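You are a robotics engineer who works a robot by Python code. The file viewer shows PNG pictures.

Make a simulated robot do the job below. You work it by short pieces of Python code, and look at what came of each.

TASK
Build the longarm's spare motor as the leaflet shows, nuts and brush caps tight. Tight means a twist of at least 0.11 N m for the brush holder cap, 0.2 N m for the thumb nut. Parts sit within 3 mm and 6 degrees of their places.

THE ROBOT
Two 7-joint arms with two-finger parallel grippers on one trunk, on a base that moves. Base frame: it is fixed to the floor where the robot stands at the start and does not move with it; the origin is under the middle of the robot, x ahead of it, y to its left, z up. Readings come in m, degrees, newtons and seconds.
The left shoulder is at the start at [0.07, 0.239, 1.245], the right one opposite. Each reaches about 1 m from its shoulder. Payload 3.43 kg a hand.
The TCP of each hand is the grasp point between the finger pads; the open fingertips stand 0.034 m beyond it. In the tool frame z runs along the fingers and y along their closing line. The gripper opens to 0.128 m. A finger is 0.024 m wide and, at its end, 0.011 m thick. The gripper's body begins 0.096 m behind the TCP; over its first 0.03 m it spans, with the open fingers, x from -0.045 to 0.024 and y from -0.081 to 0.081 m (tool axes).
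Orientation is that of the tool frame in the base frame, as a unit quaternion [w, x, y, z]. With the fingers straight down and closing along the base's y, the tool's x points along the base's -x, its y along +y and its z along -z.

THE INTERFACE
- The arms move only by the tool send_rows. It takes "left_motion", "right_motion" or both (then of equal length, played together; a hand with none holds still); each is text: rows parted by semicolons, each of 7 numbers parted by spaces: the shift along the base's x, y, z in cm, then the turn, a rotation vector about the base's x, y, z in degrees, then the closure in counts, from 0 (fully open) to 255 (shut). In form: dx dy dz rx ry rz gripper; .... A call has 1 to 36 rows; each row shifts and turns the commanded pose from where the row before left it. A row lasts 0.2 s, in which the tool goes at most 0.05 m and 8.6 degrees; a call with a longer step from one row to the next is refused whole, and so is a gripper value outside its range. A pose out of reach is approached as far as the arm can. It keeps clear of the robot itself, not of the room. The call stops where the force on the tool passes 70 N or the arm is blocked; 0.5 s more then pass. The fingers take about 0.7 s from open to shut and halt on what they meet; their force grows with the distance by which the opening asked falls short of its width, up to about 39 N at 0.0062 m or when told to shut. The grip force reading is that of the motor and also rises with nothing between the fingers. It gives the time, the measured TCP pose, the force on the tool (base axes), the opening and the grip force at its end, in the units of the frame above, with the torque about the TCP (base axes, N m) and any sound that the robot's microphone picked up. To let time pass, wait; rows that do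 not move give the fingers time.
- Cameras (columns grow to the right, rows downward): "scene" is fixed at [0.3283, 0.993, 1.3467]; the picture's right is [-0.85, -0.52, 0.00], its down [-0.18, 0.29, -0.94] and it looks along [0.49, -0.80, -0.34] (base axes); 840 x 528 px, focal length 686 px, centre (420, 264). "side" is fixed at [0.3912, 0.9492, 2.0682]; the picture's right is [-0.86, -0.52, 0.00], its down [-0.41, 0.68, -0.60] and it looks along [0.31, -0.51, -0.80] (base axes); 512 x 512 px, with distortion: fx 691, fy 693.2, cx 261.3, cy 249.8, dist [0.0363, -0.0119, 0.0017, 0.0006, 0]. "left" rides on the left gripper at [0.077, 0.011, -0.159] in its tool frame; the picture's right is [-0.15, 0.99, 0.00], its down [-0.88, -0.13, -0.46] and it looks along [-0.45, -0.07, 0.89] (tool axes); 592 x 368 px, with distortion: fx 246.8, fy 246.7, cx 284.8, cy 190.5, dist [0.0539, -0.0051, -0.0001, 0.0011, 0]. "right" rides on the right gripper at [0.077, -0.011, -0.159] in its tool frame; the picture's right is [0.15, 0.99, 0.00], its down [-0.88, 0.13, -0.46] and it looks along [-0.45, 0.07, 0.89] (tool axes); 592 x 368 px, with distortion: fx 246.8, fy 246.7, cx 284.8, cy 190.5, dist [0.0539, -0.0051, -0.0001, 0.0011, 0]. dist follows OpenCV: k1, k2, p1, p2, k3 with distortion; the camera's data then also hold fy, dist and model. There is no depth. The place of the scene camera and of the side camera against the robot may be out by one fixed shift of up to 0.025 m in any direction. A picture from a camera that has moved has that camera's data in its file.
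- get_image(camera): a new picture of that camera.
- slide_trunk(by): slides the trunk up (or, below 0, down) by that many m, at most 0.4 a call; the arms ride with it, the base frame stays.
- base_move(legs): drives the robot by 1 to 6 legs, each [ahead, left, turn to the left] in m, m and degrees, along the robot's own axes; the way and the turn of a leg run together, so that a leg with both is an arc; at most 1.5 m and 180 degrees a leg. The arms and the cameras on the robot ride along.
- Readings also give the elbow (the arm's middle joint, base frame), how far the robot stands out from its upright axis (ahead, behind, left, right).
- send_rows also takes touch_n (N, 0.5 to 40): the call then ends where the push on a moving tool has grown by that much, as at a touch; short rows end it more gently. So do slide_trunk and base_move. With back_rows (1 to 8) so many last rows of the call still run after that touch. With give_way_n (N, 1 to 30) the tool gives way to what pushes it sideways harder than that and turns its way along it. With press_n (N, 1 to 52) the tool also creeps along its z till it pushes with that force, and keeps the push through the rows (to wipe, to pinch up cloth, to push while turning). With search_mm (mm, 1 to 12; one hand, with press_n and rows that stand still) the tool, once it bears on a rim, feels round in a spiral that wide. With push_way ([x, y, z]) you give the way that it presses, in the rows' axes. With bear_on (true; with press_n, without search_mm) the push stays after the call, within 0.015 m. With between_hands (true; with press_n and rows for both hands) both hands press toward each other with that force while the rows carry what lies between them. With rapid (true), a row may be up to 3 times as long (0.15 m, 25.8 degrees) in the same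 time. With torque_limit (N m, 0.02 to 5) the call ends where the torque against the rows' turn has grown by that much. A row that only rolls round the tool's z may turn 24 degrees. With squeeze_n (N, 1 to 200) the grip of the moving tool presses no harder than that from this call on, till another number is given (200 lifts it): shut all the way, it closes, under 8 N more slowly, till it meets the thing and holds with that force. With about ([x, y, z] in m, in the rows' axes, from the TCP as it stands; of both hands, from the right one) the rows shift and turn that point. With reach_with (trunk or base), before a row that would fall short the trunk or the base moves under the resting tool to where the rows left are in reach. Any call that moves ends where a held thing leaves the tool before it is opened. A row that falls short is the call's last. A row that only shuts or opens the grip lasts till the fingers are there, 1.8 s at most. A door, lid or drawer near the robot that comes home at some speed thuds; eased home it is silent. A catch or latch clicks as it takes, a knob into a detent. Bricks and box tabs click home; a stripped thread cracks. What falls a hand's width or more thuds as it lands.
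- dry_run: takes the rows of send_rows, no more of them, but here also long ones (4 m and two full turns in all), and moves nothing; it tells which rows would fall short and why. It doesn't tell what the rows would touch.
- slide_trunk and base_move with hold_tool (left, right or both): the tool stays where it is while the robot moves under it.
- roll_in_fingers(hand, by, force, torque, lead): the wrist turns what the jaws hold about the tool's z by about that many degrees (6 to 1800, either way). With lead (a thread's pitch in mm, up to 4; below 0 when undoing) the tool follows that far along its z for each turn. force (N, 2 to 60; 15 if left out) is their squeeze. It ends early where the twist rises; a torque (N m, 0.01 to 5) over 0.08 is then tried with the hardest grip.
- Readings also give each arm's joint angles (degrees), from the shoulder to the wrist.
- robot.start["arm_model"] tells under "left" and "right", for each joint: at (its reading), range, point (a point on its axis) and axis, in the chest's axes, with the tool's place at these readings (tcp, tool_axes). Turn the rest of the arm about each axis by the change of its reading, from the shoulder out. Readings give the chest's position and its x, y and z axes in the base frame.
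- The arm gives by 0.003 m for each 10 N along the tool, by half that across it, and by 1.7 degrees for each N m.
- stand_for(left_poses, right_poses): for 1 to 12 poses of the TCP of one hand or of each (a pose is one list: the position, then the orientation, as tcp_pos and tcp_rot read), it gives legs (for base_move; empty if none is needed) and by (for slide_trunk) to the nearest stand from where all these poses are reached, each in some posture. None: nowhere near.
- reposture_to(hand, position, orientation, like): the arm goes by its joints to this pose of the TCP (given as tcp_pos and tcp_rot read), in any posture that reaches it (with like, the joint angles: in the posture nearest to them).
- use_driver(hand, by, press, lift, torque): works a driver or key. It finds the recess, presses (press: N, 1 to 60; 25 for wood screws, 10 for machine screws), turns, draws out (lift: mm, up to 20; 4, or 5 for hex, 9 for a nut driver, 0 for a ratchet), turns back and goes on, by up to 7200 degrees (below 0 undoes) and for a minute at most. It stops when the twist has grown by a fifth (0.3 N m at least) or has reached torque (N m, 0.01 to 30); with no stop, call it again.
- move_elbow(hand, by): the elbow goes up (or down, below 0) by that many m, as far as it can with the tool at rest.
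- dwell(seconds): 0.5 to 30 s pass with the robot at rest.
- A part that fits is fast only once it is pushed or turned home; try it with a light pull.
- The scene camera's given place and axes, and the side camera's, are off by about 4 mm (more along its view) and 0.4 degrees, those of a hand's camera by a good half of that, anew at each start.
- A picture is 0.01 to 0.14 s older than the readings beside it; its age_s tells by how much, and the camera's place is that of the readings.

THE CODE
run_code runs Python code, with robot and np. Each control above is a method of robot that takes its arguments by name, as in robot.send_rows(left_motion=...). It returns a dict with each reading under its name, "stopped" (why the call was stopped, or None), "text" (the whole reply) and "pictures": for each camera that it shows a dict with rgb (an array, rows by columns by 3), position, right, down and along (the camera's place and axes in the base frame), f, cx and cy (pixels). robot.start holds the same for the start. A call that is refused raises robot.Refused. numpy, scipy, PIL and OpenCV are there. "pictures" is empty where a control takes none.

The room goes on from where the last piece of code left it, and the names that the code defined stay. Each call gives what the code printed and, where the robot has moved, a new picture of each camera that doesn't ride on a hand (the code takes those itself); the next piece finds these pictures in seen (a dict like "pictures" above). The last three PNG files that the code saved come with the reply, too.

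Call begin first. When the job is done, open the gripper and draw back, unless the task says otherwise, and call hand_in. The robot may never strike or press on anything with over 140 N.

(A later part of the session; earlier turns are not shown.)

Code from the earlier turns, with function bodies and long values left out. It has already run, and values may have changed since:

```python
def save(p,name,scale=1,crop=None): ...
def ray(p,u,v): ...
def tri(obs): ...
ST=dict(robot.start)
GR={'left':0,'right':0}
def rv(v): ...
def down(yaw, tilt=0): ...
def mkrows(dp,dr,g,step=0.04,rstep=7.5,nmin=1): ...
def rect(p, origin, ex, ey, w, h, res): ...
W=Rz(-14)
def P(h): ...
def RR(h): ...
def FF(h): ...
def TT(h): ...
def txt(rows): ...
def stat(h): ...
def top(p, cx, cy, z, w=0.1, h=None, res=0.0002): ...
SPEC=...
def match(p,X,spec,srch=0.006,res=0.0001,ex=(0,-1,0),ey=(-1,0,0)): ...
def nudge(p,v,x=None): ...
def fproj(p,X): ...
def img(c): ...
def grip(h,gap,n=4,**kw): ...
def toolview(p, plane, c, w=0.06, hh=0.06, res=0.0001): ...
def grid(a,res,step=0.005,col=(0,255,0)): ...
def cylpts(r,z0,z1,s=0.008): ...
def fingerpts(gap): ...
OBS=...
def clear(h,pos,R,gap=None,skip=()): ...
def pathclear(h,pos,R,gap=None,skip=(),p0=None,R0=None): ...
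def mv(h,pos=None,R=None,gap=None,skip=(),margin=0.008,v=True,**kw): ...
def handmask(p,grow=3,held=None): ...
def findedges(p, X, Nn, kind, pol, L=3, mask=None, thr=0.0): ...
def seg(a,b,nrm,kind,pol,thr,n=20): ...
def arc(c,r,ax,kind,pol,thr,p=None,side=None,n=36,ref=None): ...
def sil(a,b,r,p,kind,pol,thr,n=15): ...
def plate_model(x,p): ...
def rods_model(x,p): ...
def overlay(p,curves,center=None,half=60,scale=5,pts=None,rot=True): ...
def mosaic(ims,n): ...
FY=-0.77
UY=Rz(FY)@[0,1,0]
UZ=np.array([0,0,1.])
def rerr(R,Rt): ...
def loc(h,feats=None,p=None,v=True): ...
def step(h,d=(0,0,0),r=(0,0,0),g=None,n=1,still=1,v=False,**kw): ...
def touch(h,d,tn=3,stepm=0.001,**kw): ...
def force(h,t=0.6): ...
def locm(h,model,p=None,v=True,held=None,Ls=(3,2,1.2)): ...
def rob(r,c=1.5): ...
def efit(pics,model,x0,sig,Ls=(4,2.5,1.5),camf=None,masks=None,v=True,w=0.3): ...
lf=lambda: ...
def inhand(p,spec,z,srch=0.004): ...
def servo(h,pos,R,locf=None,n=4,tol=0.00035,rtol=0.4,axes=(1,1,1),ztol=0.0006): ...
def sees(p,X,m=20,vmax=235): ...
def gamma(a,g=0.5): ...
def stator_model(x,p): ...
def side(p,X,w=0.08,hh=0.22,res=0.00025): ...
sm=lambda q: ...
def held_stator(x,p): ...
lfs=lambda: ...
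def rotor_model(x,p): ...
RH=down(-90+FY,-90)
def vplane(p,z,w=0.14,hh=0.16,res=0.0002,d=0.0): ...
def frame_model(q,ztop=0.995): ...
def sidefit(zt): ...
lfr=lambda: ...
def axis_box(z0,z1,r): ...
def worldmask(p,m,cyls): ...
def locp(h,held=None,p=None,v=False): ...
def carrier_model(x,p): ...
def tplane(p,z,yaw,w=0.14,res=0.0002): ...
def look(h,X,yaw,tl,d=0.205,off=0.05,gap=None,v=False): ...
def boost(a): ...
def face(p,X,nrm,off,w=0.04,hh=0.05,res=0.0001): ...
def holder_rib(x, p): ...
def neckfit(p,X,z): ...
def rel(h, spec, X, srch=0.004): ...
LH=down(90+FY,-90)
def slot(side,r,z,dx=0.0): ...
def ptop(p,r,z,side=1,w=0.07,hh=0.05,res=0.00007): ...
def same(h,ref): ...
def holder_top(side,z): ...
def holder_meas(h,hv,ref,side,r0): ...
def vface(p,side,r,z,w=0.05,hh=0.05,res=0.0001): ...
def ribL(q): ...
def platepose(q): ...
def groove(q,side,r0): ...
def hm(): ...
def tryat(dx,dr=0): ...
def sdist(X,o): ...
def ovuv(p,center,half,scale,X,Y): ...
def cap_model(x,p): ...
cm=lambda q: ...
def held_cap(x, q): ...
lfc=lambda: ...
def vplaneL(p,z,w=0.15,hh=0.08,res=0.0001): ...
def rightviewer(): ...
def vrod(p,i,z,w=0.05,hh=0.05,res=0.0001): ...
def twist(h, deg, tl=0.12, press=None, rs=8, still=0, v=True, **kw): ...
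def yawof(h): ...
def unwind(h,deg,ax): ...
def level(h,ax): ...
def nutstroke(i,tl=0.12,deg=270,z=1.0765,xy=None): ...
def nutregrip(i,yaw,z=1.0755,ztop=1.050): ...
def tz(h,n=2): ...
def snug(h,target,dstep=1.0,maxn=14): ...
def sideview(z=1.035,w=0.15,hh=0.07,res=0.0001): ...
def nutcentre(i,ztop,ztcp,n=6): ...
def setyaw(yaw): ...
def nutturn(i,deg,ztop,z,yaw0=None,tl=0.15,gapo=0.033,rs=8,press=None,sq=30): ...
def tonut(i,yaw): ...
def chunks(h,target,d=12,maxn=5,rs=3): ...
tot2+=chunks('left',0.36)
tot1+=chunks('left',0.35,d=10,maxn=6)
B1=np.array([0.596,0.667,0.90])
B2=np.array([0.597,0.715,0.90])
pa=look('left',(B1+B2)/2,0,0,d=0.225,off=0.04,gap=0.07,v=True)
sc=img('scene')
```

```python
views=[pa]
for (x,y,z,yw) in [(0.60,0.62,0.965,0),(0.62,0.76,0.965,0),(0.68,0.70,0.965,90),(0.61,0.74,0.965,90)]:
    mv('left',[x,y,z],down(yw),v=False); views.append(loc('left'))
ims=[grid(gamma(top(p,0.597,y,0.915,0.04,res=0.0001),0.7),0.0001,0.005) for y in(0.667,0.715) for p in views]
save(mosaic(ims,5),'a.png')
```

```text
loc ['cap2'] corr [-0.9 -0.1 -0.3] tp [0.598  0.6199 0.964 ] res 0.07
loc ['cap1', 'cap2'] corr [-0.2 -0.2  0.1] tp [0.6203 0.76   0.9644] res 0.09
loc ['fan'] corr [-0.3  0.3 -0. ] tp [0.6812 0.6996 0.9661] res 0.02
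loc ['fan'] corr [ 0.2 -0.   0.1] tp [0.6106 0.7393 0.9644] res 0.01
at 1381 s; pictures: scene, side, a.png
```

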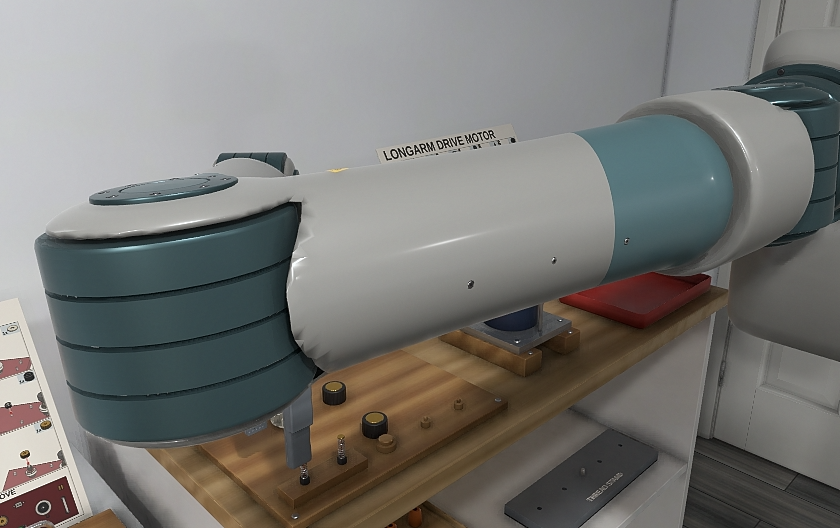

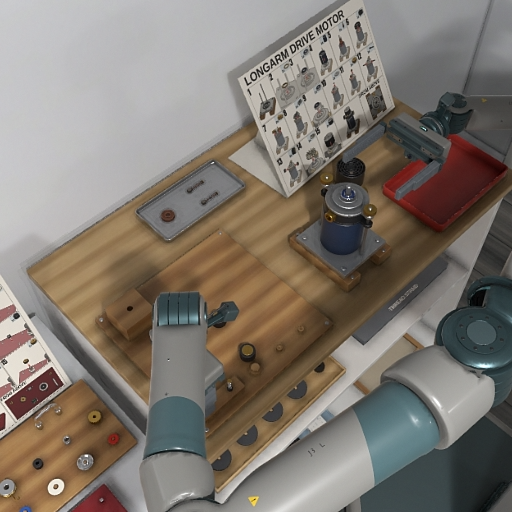

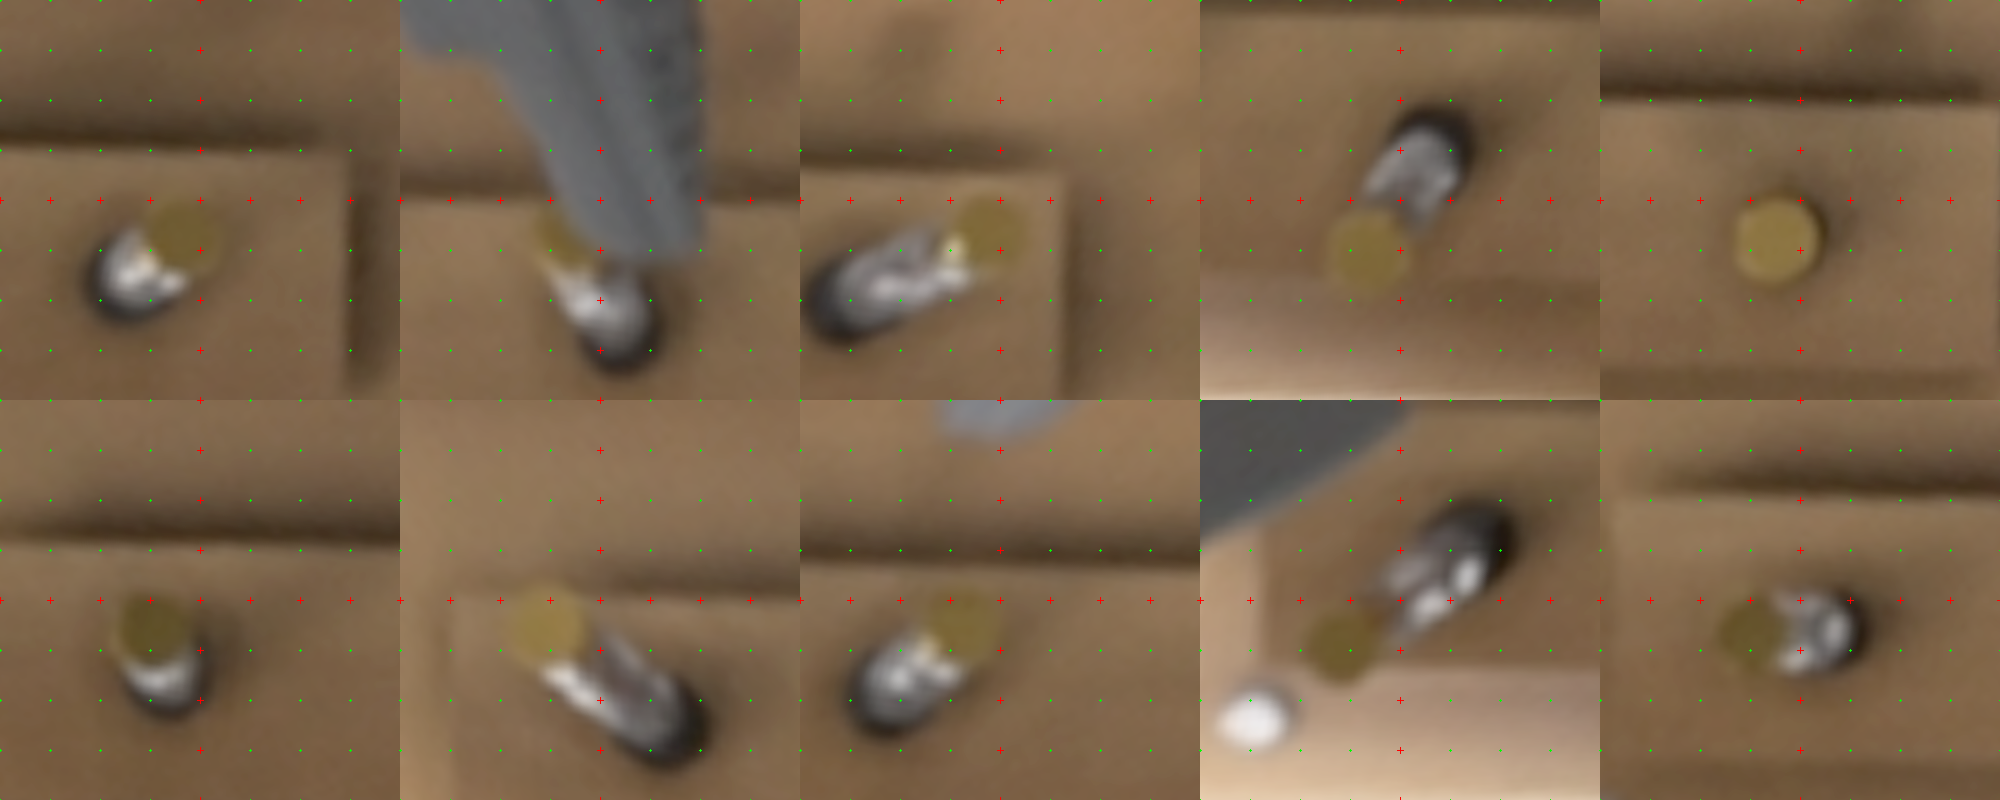

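```python
def tpick(picks,cx,cy,z,w=0.04,res=0.0001):
    obs=[]
    for k,(u,v) in picks.items():
        X=np.array([cx+w/2-v*res,cy+w/2-u*res,z]); uv=fproj(views[k],X[None])[0]; obs.append((views[k],*uv))
    return tri(obs)
T1,e=tpick({0:(185,237),2:(192,235),3:(168,252),4:(177,241)},0.597,0.667,0.915); print(T1,e)
T2,e=tpick({0:(152,230),1:(147,225),2:(162,225),3:(142,247),4:(153,235)},0.597,0.715,0.915); print(T2,e)
print(tpick({0:(125,282),1:(220,333),2:(42,305),3:(232,147)},0.597,0.667,0.915))
print(tpick({0:(168,277),1:(270,328),2:(87,297),3:(278,140),4:(228,230)},0.597,0.715,0.915))
SPEC['disc']=('yel',[(0,0.0036,1),(0.0046,0.0065,0)])
for T in (T1,T2):
    for p in views: print(match(p,T,SPEC['disc'],0.003))
```

```text
[0.5929 0.6693 0.9182] [0.0002, 0.0001, 0.0002, 0.0001]
[0.5936 0.7194 0.9178] [0.0003, 0.0002, 0.0003, 0.0003, 0.0004]
(array([0.5927, 0.6697, 0.884 ]), [0.0002, 0.0001, 0.0, 0.0001])
(array([0.5935, 0.7195, 0.8834]), [0.0004, 0.0004, 0.0002, 0.0003, 0.0002])
(array([0.593 , 0.6693, 0.9182]), 0.9601744413375854)
(array([0.5917, 0.6706, 0.9182]), 0.8619425296783447)
(array([0.5927, 0.6699, 0.9182]), 0.9580443501472473)
(array([0.5929, 0.6694, 0.9182]), 0.9676417708396912)
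(array([0.5931, 0.6691, 0.9182]), 0.9491969347000122)
(array([0.5936, 0.7197, 0.9178]), 0.9561466574668884)
(array([0.5936, 0.7192, 0.9178]), 0.9615667462348938)
(array([0.5938, 0.7194, 0.9178]), 0.9627500176429749)
(array([0.5937, 0.7194, 0.9178]), 0.9627357125282288)
(array([0.5935, 0.7193, 0.9178]), 0.9474937319755554)
at 1381 s; pictures: none, as the robot has not moved
```

```python
T1=np.array([0.5929,0.6694,0.918]); T2=np.array([0.5936,0.7194,0.918])
OBS['brush1']=('c',T1[0],T1[1],0.0055,0.919); OBS['brush2']=('c',T2[0],T2[1],0.0055,0.919); OBS['bblock']=('b',0.578,0.609,0.648,0.741,0.884)
mv('left',[T2[0],T2[1],0.965],down(90),gap=0.022,v=False)
f=lambda: rel('left','disc',T2)
p=servo('left',[T2[0],T2[1],0.962],down(90),f,n=2)
step('left',[0,0,-0.022],n=4,still=2)
p=servo('left',[T2[0],T2[1],0.940],down(90),f,n=5,tol=0.0003,ztol=0.001)
print(p['tp'],P('left'),force('left'))
save(grid(gamma(toolview(p,'z',[0,0,0.022],0.04,0.04,0.00007),0.7),0.00007,0.005),'a.png')
```

```text
servo 0 err mm [-0.45 -0.66 -2.98] deg [-0.27 -0.05 -0.31]
 servo 2 err mm [ 0.07  0.25 -0.29] deg [0.11 0.11 0.12]
 servo 0 err mm [ 0.51  0.13 -0.94] deg [0.03 0.12 0.13]
 servo 1 err mm [ 0.25 -0.01 -0.83] deg [0.12 0.14 0.13]
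[0.5934 0.7194 0.9408] [0.5942 0.719  0.941 ] (array([-0.4612, -0.6303,  0.8   ]), array([0.0291, 0.0073, 0.02  ]))
at 1387 s; pictures: scene, side, a.png
```

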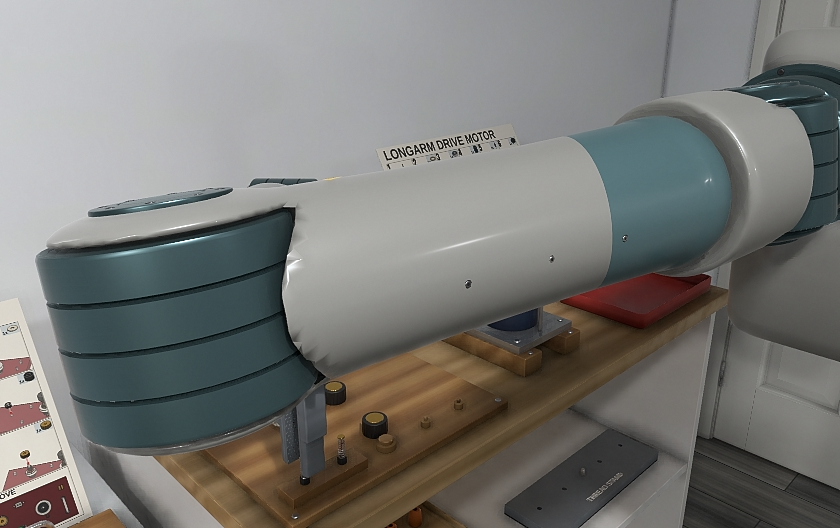

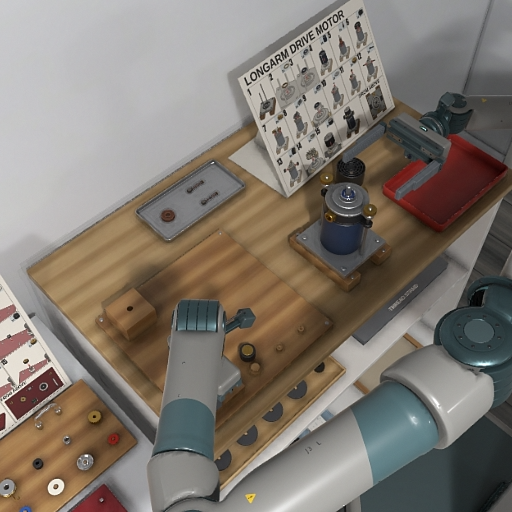

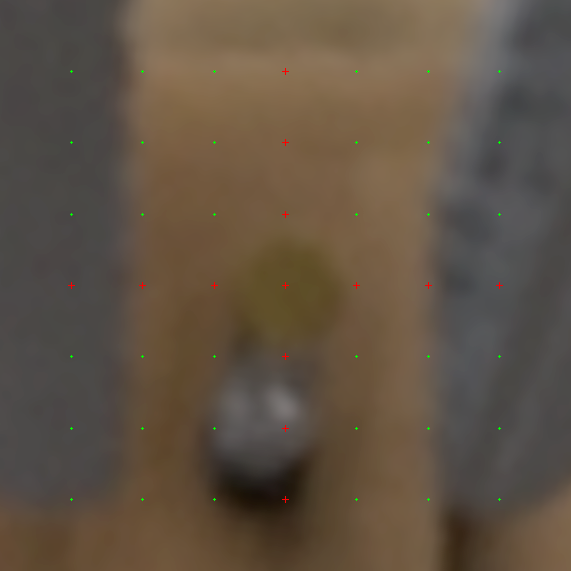

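```python
grip('left',0,n=8,squeeze_n=7); stat('left')
p=img('left'); a1=grid(gamma(toolview(p,'z',[0,0,0.023],0.04,0.04,0.00007),0.7),0.00007,0.005)
grip('left',0,n=4,squeeze_n=15); stat('left')
p=img('left'); a2=grid(gamma(toolview(p,'z',[0,0,0.023],0.04,0.04,0.00007),0.7),0.00007,0.005)
step('left',[0,0,0.016],n=10,still=1); stat('left')
step('left',[0,0,0.03],n=3); stat('left')
p=img('left'); a3=grid(gamma(toolview(p,'z',[0,0,0.023],0.04,0.04,0.00007),0.7),0.00007,0.005)
save(mosaic([a1,a2,a3],3),'a.png')
sc=img('scene'); save(sc,'s.png',8,(260,400,380,510))
```

```text
left t 1389.7 pos [0.5931 0.7205 0.94  ] z [-0.001 -0.002 -1.   ] y [-1.     0.002  0.001] F [-1.5 -0.1  0.1] T [ 0.    0.   -0.02] gap 0.0065 gf 21.5 stop None
left t 1390.6 pos [0.593  0.7205 0.94  ] z [-0.001 -0.002 -1.   ] y [-1.     0.002  0.001] F [-0.1 -0.7 -0.4] T [ 0.01  0.04 -0.01] gap 0.0065 gf 21.4 stop None
left t 1393.0 pos [0.5944 0.7193 0.9559] z [-0.001 -0.002 -1.   ] y [-1.     0.002  0.001] F [-0.   0.6  0.3] T [ 0.02  0.03 -0.01] gap 0.0065 gf 21.4 stop None
left t 1394.0 pos [0.5942 0.7197 0.987 ] z [-0.001 -0.004 -1.   ] y [-1.     0.002  0.001] F [-0.   0.9  0.8] T [-0.01 -0.01 -0.02] gap 0.0065 gf 22.3 stop None
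at 1394 s; pictures: scene, side, a.png, s.png
```

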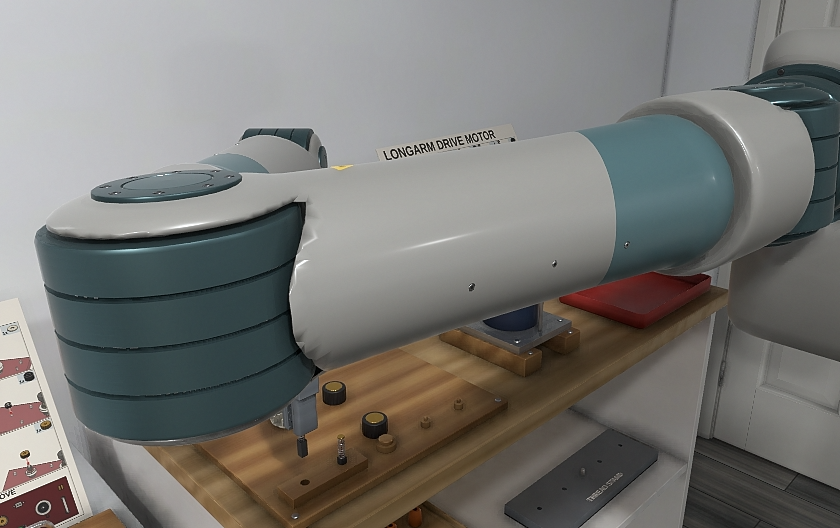

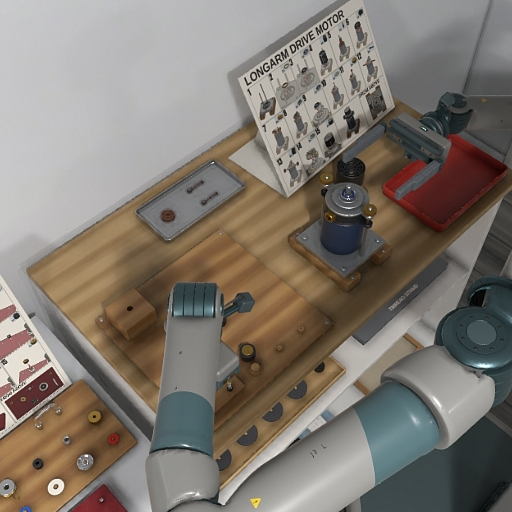

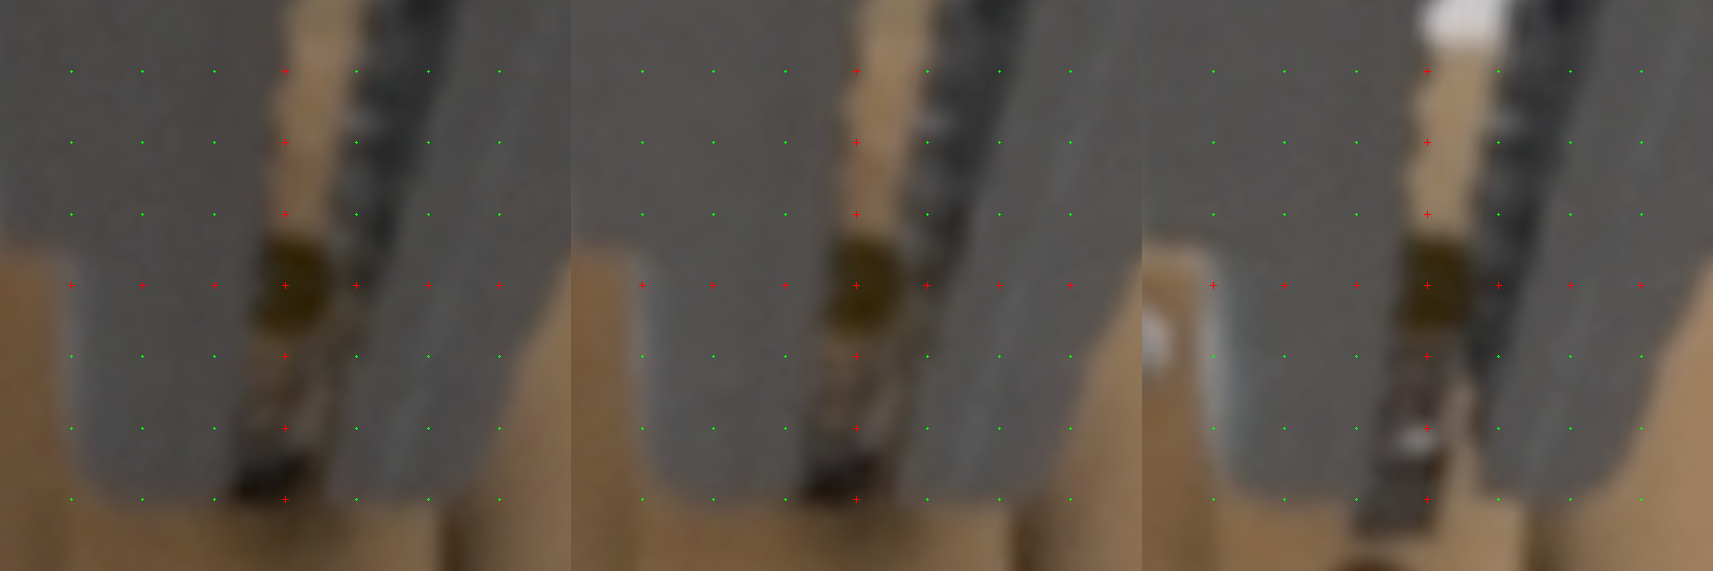

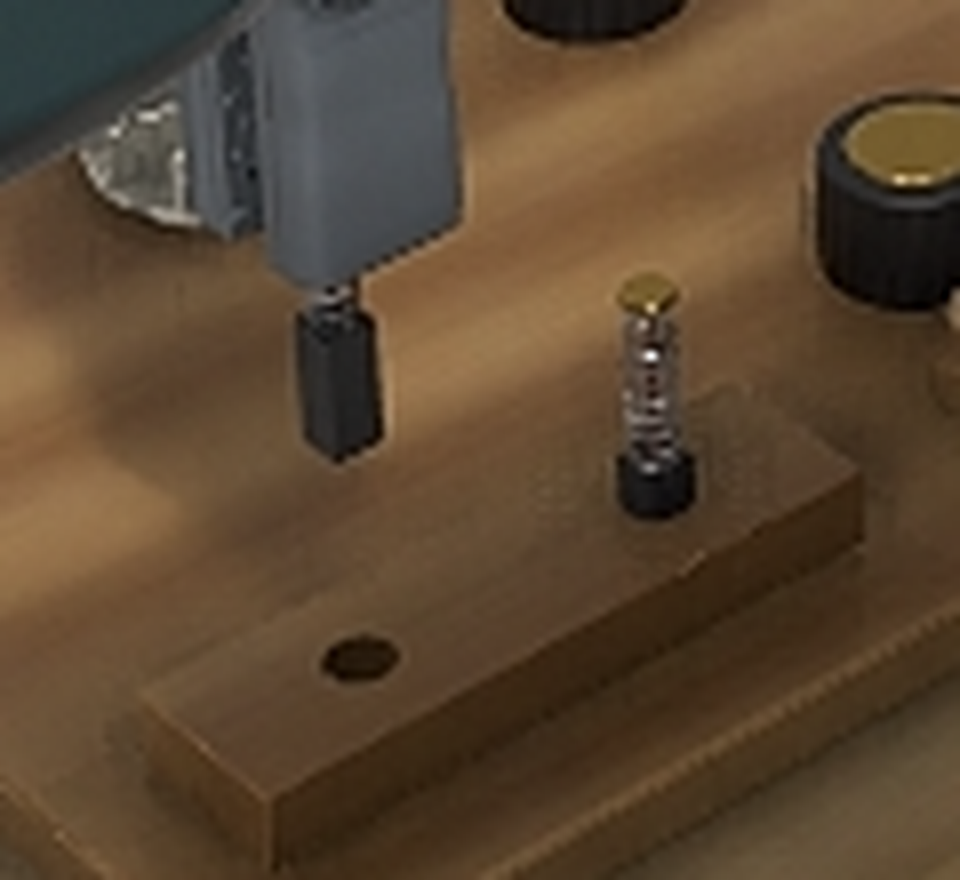

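```python
OBS.pop('brush2')
mv('left',[0.62,0.62,1.12],down(90),v=False)
mv('left',[0.70,0.40,1.18],down(90),v=False)
mv('left',[0.715,0.145,1.165],down(90))
def shot(cam,h):
    p=img(cam); return p,P(h),RR(h)
SH=[]
for yw in (90,45,0,135):
    mv('left',[0.715,0.145,1.165],down(yw),v=False); SH.append(shot('right','left'))
def faceview(p,X,w=0.03,hh=0.06,res=0.00007):
    d=X-p['position'] if False else X-ray(p,284,190)[0]; d[2]=0; d/=np.linalg.norm(d); ex=np.cross(d,UZ)
    return rect(p,X-ex*w/2+UZ*hh/2,ex,-UZ,w+res*.01,hh+res*.01,res)
save(mosaic([grid(gamma(faceview(p,tp+R[:,2]*0.05),0.6),0.00007,0.005) for p,tp,R in SH],4),'a.png'); save(SH[0][0],'b.png',2)
```

```text
left t 1400.6 pos [0.7131 0.1457 1.1649] z [-0.004  0.001 -1.   ] y [-1.    -0.001  0.004] F [-0.6 -0.  -0.3] T [ 0.01 -0.05  0.02] gap 0.0063 gf 20.3 stop None
at 1410 s; pictures: scene, side, a.png, b.png
```

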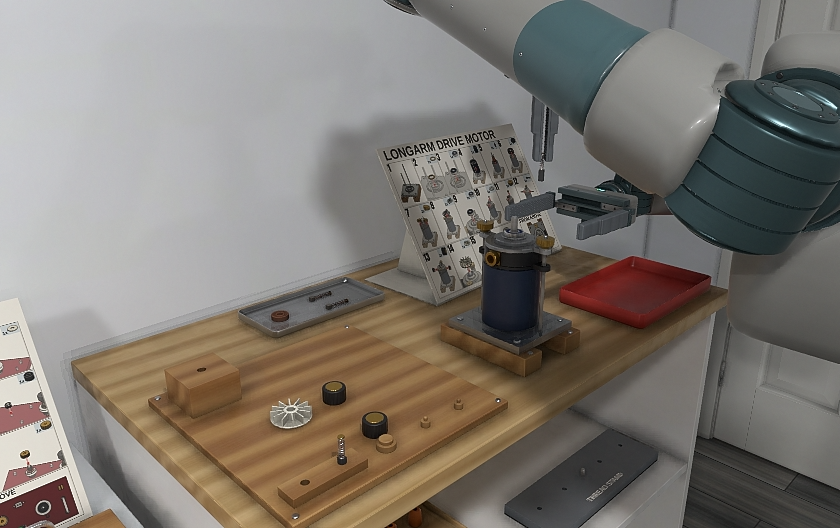

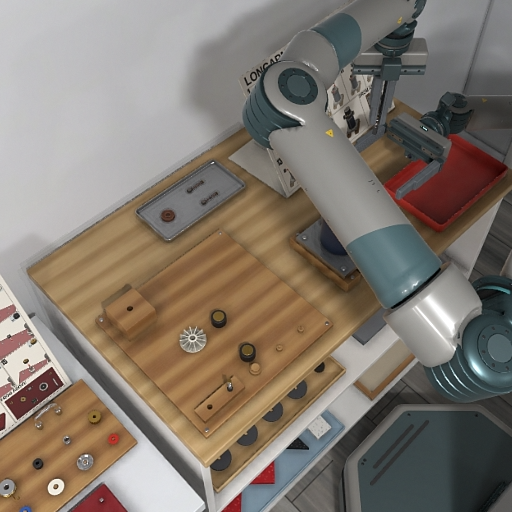

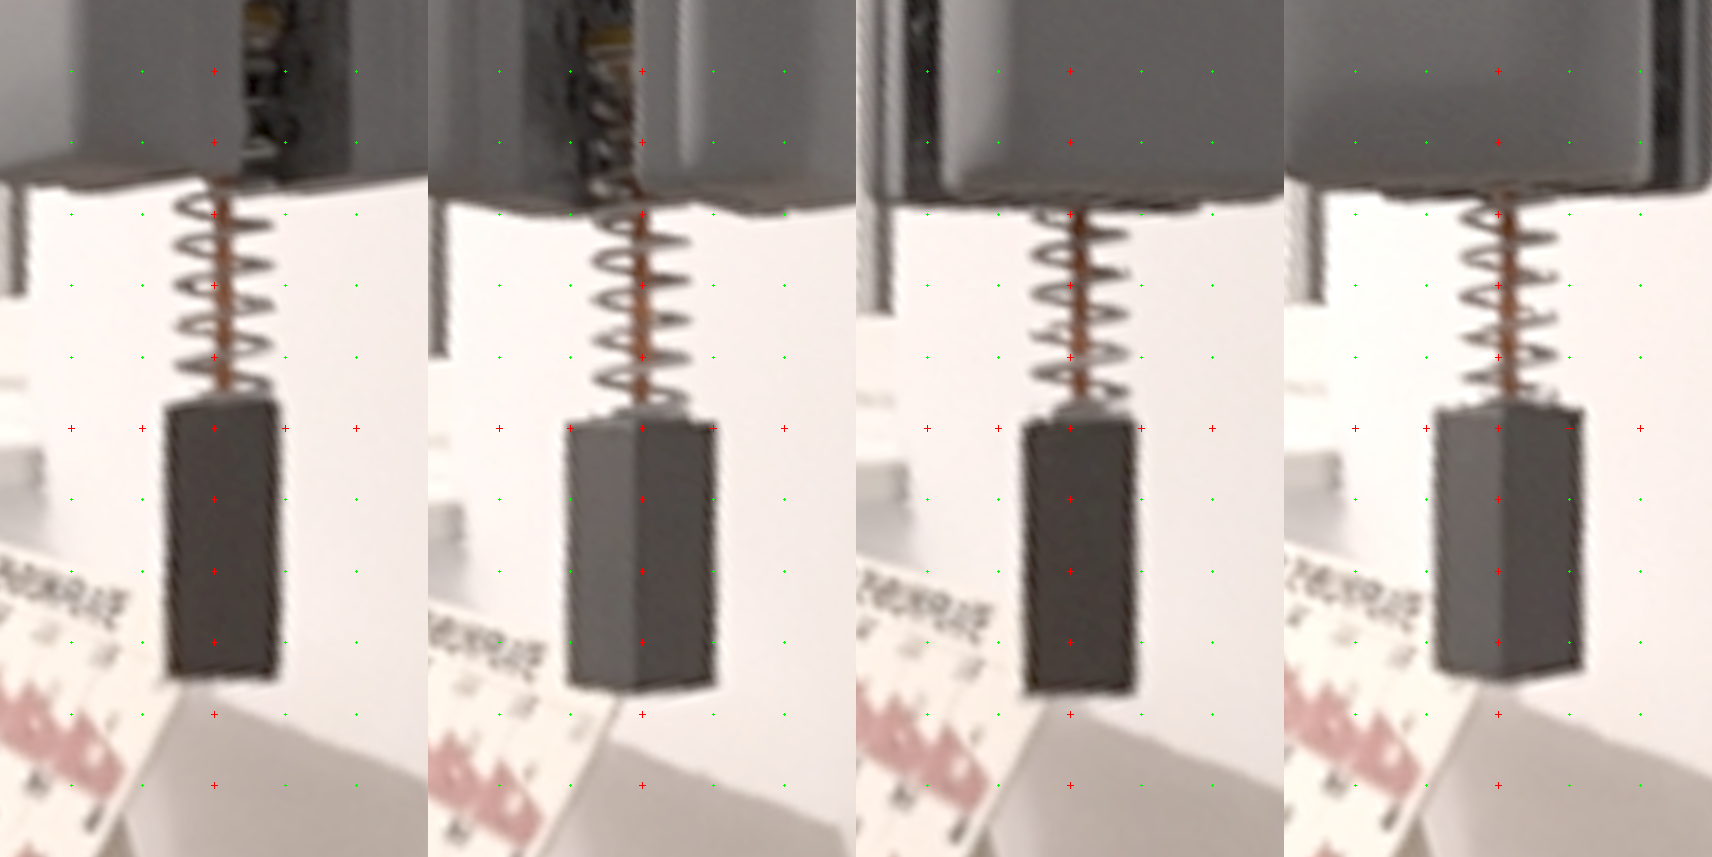

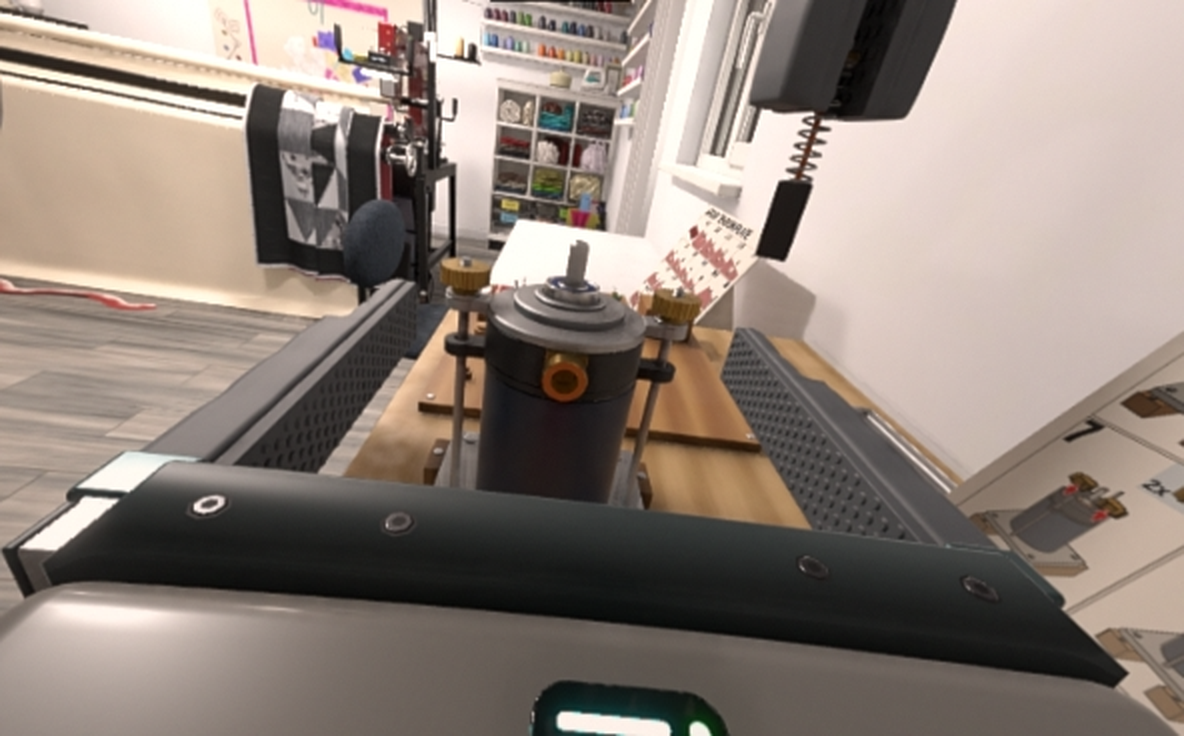

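```python
def box_model(Xe,Rb,a,b,L,q,kind='rgb',pol=0,thr=0.08,inner=True):
    # Xe: centre of the carbon's free end; Rb: columns (ex,ey,axis pointing out of the hand)
    cs=[(1,1),(-1,1),(-1,-1),(1,-1)]; V=[Xe+Rb[:,0]*sx*a/2+Rb[:,1]*sy*b/2 for sx,sy in cs]; ax=Rb[:,2]
    N=[Rb[:,1],-Rb[:,0],-Rb[:,1],Rb[:,0]]; vis=[(q['position']-(V[i]+V[(i+1)%4])/2)@N[i]>0 for i in range(4)]; out=[]
    return V,N,vis
def carbon_curves(Xe,Rb,a,b,L,q,sel=None):
    V,N,vis=box_model(Xe,Rb,a,b,L,q); ax=Rb[:,2]; out=[]
    d=q['position']-Xe; endv=d@ax>0; d=d-ax*(d@ax); d/=np.linalg.norm(d); e=np.cross(ax,d)
    if sel is None:
        sel=[]
        for i in range(4):
            if vis[i]!=vis[i-1]: sel.append(('s',i))
            elif vis[i] and min(abs(N[i]@d),abs(N[i-1]@d))>0.35: sel.append(('c',i))
            if vis[i]!=endv and abs(N[i]@d)>0.35: sel.append(('e',i))
    for t,i in sel:
        if t=='e': out.append(seg(V[i]*.85+V[(i+1)%4]*.15,V[i]*.15+V[(i+1)%4]*.85,ax,'rgb',0,0.05,5))
        else: out.append(seg(V[i]-ax*0.002,V[i]-ax*(L-0.002),e*np.sign((V[i]-Xe)@e+1e-9) if t=='s' else e,'rgb',0,0.03,12))
    return out,sel
def carbon_pose(x,tp,R):
    Rb=R@rv([x[3],x[4],0])@rv([0,0,x[5]]); return tp+R@np.array([x[0],x[1],x[2]]),Rb
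def fit_carbon(SH,x0,sigp=0.0007):
    pics=[dict(p,k=k) for k,(p,tp,R) in enumerate(SH)]; n=len(SH)
    def pose(x,k): 
        X,Rb=carbon_pose(x,SH[k][1],SH[k][2]); return X+x[8+3*k:11+3*k],Rb
    x0=np.r_[x0,np.zeros(3*n)]; sig=[.001,.001,.002,2,2,10,.0005,.0005]+[sigp]*(3*n)
    for it in range(2):
        sels=[carbon_curves(*pose(x0,k),x0[6],x0[7],0.019,pics[k])[1] for k in range(n)]
        model=lambda x,q: carbon_curves(*pose(x,q['k']),x[6],x[7],0.019,q,sels[q['k']])[0]
        x=efit(pics,model,x0,sig,Ls=(3,2,1.2),masks=[None]*n and [np.zeros((368,592),np.uint8)]*n,v=False)
        x0=x.copy(); 
    print('off mm',(x[:3]*1000).round(2),'tilt',x[3:5].round(2),'roll %.1f'%x[5],'a,b',(x[6:8]*1000).round(2),'shifts',(x[8:]*1000).round(1))
    return x,mosaic([overlay(q,model(x,q),pose(x,q['k'])[0]-pose(x,q['k'])[1][:,2]*0.01,half=30,scale=7,rot=False) for q in pics],n)
xb,im=fit_carbon(SH,[0,0,0.068,0,0,27,0.0075,0.0075]); save(im,'a.png')
sc=img('scene'); uv=fproj(sc,(P('left')+[0,0,-0.058])[None])[0]; save(sc,'s.png',12,(int(uv[0])-25,int(uv[1])-25,int(uv[0])+25,int(uv[1])+25))
```

```text
off mm [ 0.25 -0.2  67.61] tilt [ 0.07 -0.07] roll 29.6 a,b [7.47 7.54] shifts [ 0.2 -0.5  0.6 -0.3 -0.2 -0.4  1.1  0.2 -0.6  0.4 -0.1  0.5]
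at 1410 s; pictures: a.png, s.png
```

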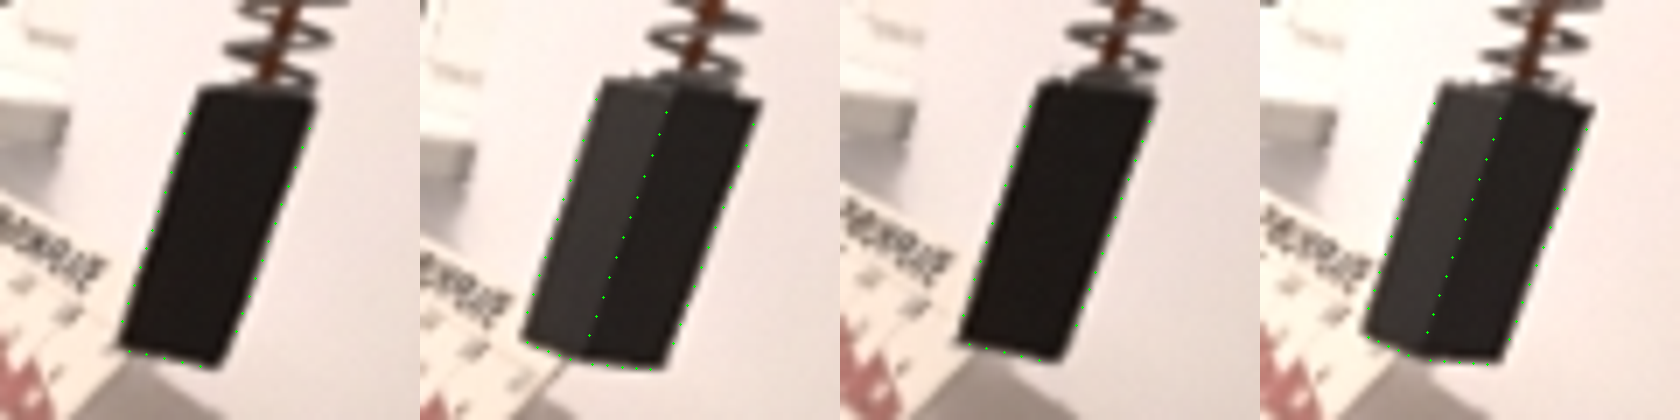

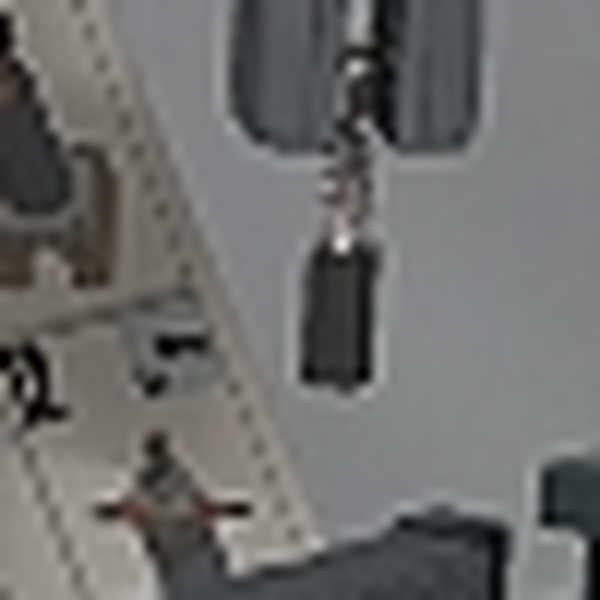

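```python
mv('left',[0.70,0.40,1.18],down(90),v=False)
mv('left',[0.675,0.50,1.13],down(90,-55),v=False)
mv('left',slot(1,0.19,1.07),LH)
mv('right',slot(-1,0.14,1.10),RH,gap=0.04)
for s in(1,-1):
    rows=mkrows(np.zeros(3),UY*180*s,GR['right'],0.04,7.5); print(s,robot.dry_run(right_motion=txt(rows))['text'][:300])
print(ST['right_joint angles'])
```

```text
left t 1416.6 pos [0.6733 0.4582 1.07  ] z [-0.015 -1.    -0.001] y [-1.     0.015  0.003] F [-0.  -0.4  0.1] T [-0.05 -0.01 -0.01] gap 0.0064 gf 20.0 stop None
right t 1417.6 pos [0.6705 0.1292 1.0981] z [ 0.01   1.    -0.004] y [ 1.    -0.01   0.002] F [0.2 0.1 0.3] T [ 0.01 -0.02 -0.01] gap 0.0993 gf 0.1 stop None
1 every row is in reach
-1 right hand would fall short: row 19, 20, 21, 22, 23, 24 (row 19: joint 6, 7 at its end (1 is at the shoulder); short by 0.002 m and 4.0 degrees; another posture of the arm reaches the last pose; with reach_with the robot looks for a place from which the rows are in reach)
[37.5, 62.6, -46.7, 118.9, -27.7, 42.9, -82.1]
at 1418 s; pictures: scene, side
```

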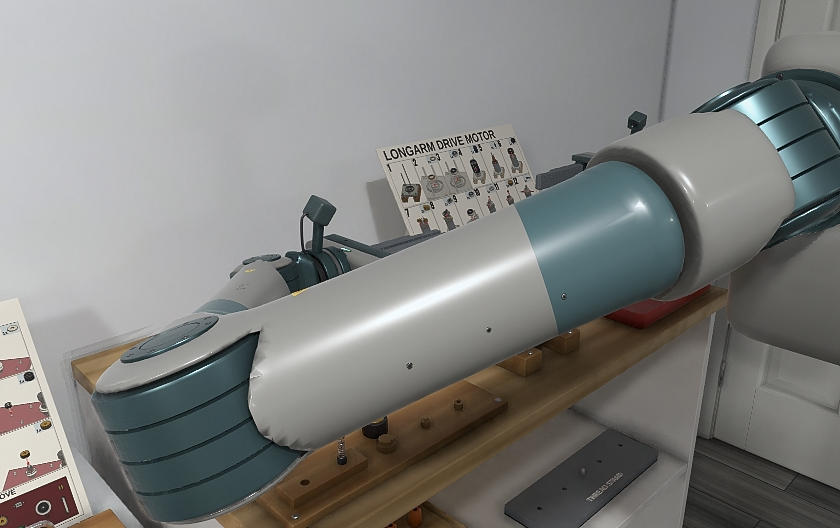

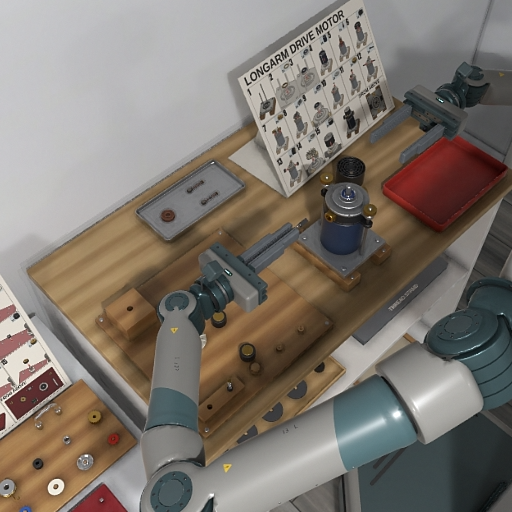

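```python
print('elbows',W.T@np.array(ST['left_elbow']),W.T@np.array(ST['right_elbow']),ST['left_joint angles'])
RF=RH@rv([0,0,180])
mv('right',slot(-1,0.14,1.10),RH@rv([0,0,90]),gap=0.06,v=False)
mv('right',slot(-1,0.14,1.096,-0.011),RF,v=False)
mv('right',slot(-1,0.0,1.096,-0.011),RF)
q=img('right'); print(q['position']); save(q,'a.png',2)
save(grid(gamma(vface(q,-1,0.054,1.016,0.04,0.04,0.00004),0.6),0.00004,0.005),'b.png')
```

```text
elbows [0.4128 0.904  1.1277] [ 0.4103 -0.3319  1.0831] [50.6, 67.9, -68.0, 113.4, -11.5, 47.3, -100.8]
right t 1427.4 pos [0.6621 0.2693 1.0944] z [ 0.012  1.    -0.004] y [-1.     0.012 -0.001] F [-0.9  0.3 -0.6] T [-0.01 -0.04  0.  ] gap 0.0605 gf 0.0 stop None
[0.6724 0.111  1.0215]
at 1427 s; pictures: scene, side, a.png, b.png
```

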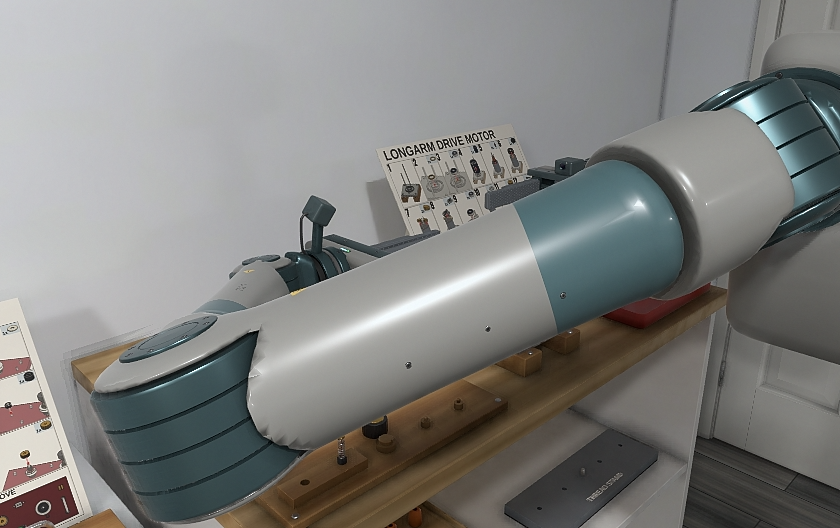

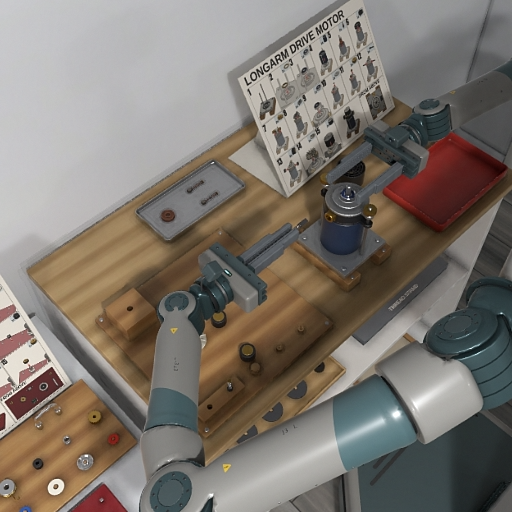

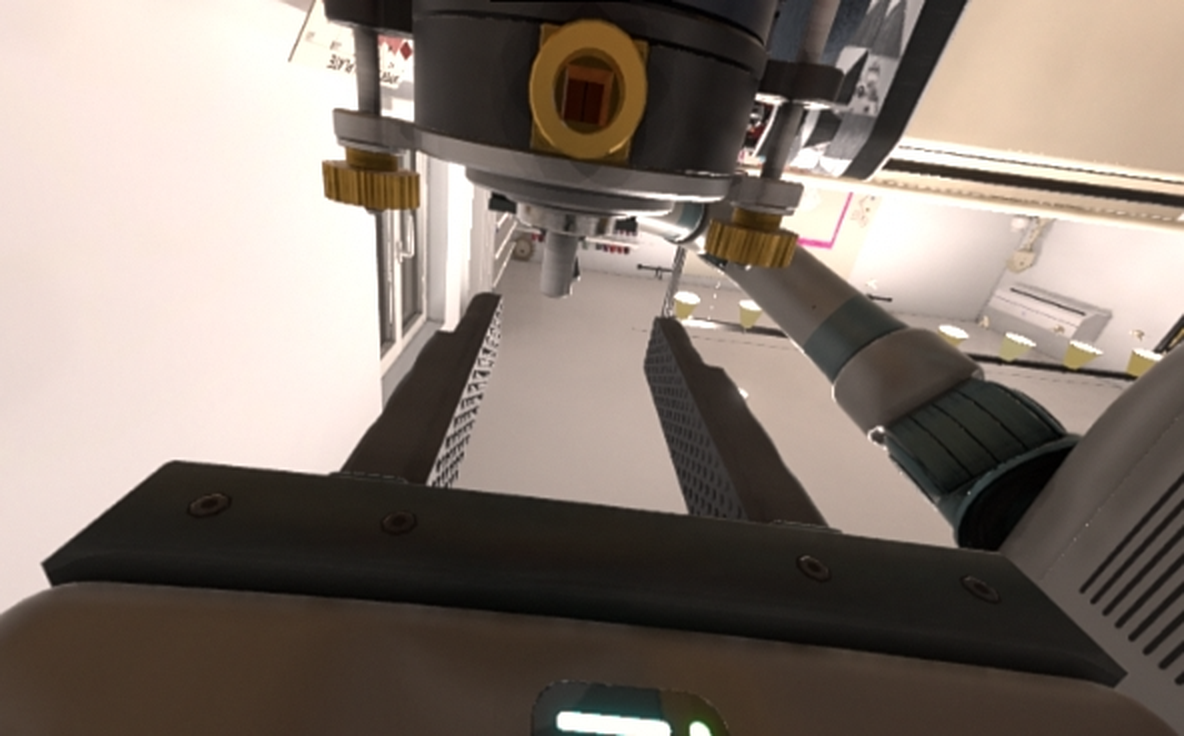

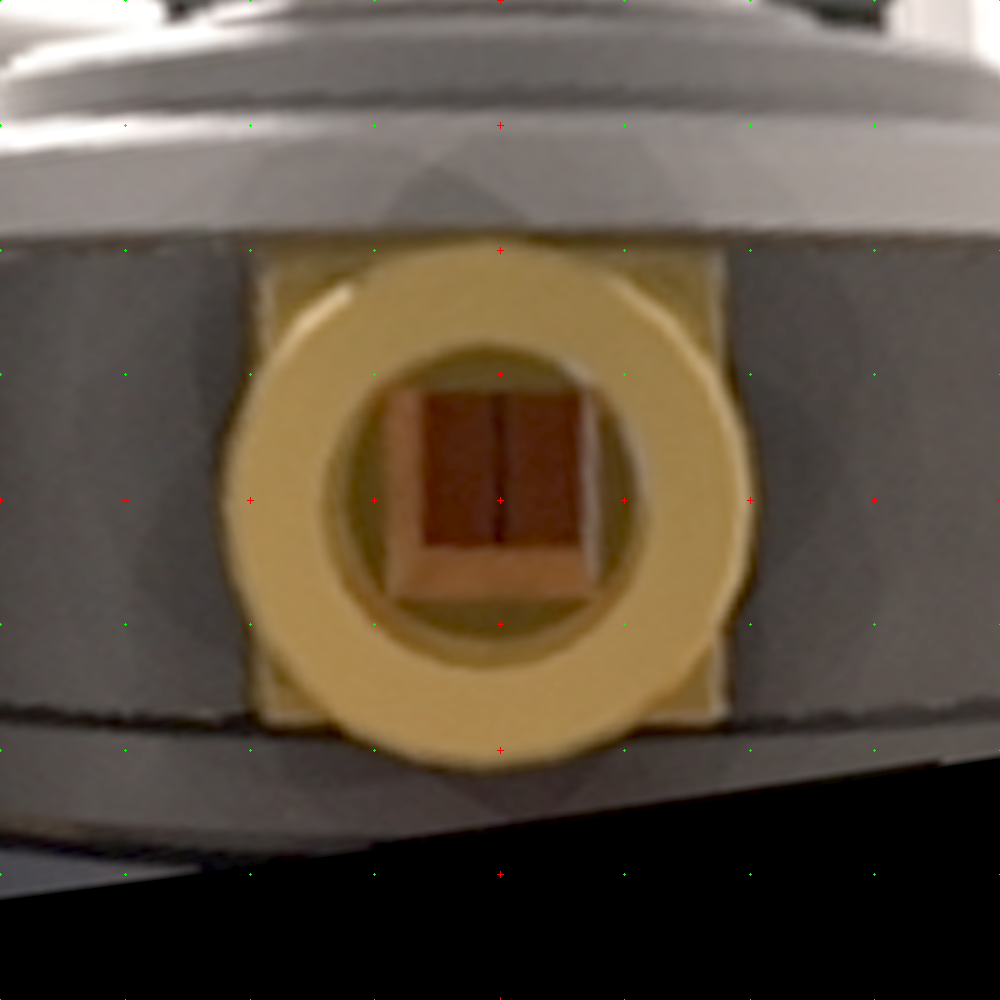

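```python
mv('right',slot(-1,0.14,1.10),RF,v=False)
mv('right',slot(-1,0.14,1.11),RH@rv([0,0,90]),v=False)
mv('right',slot(-1,0.14,1.11),RH,gap=0.01,v=False)
mv('right',[0.672,0.12,1.13],down(-90,-50),v=False)
mv('right',[0.65,0.15,1.16],down(-110,0),v=False)
mv('right',[0.605,0.22,1.16],down(-180,0),v=False)
mv('right',[0.605,0.328,1.15],down(-180,0),v=False)
mv('right',[0.605,0.328,0.995],down(-180+FY,0))
q=img('right'); print(q['position']); save(q,'a.png',2)
```

```text
right t 1446.0 pos [0.6047 0.3296 0.9951] z [-0.002 -0.004 -1.   ] y [-0.01  -1.     0.004] F [-0.4 -0.7 -0.3] T [0.01 0.   0.03] gap 0.0093 gf 0.1 stop None
[0.6783 0.3419 1.1525]
at 1446 s; pictures: scene, side, a.png
```

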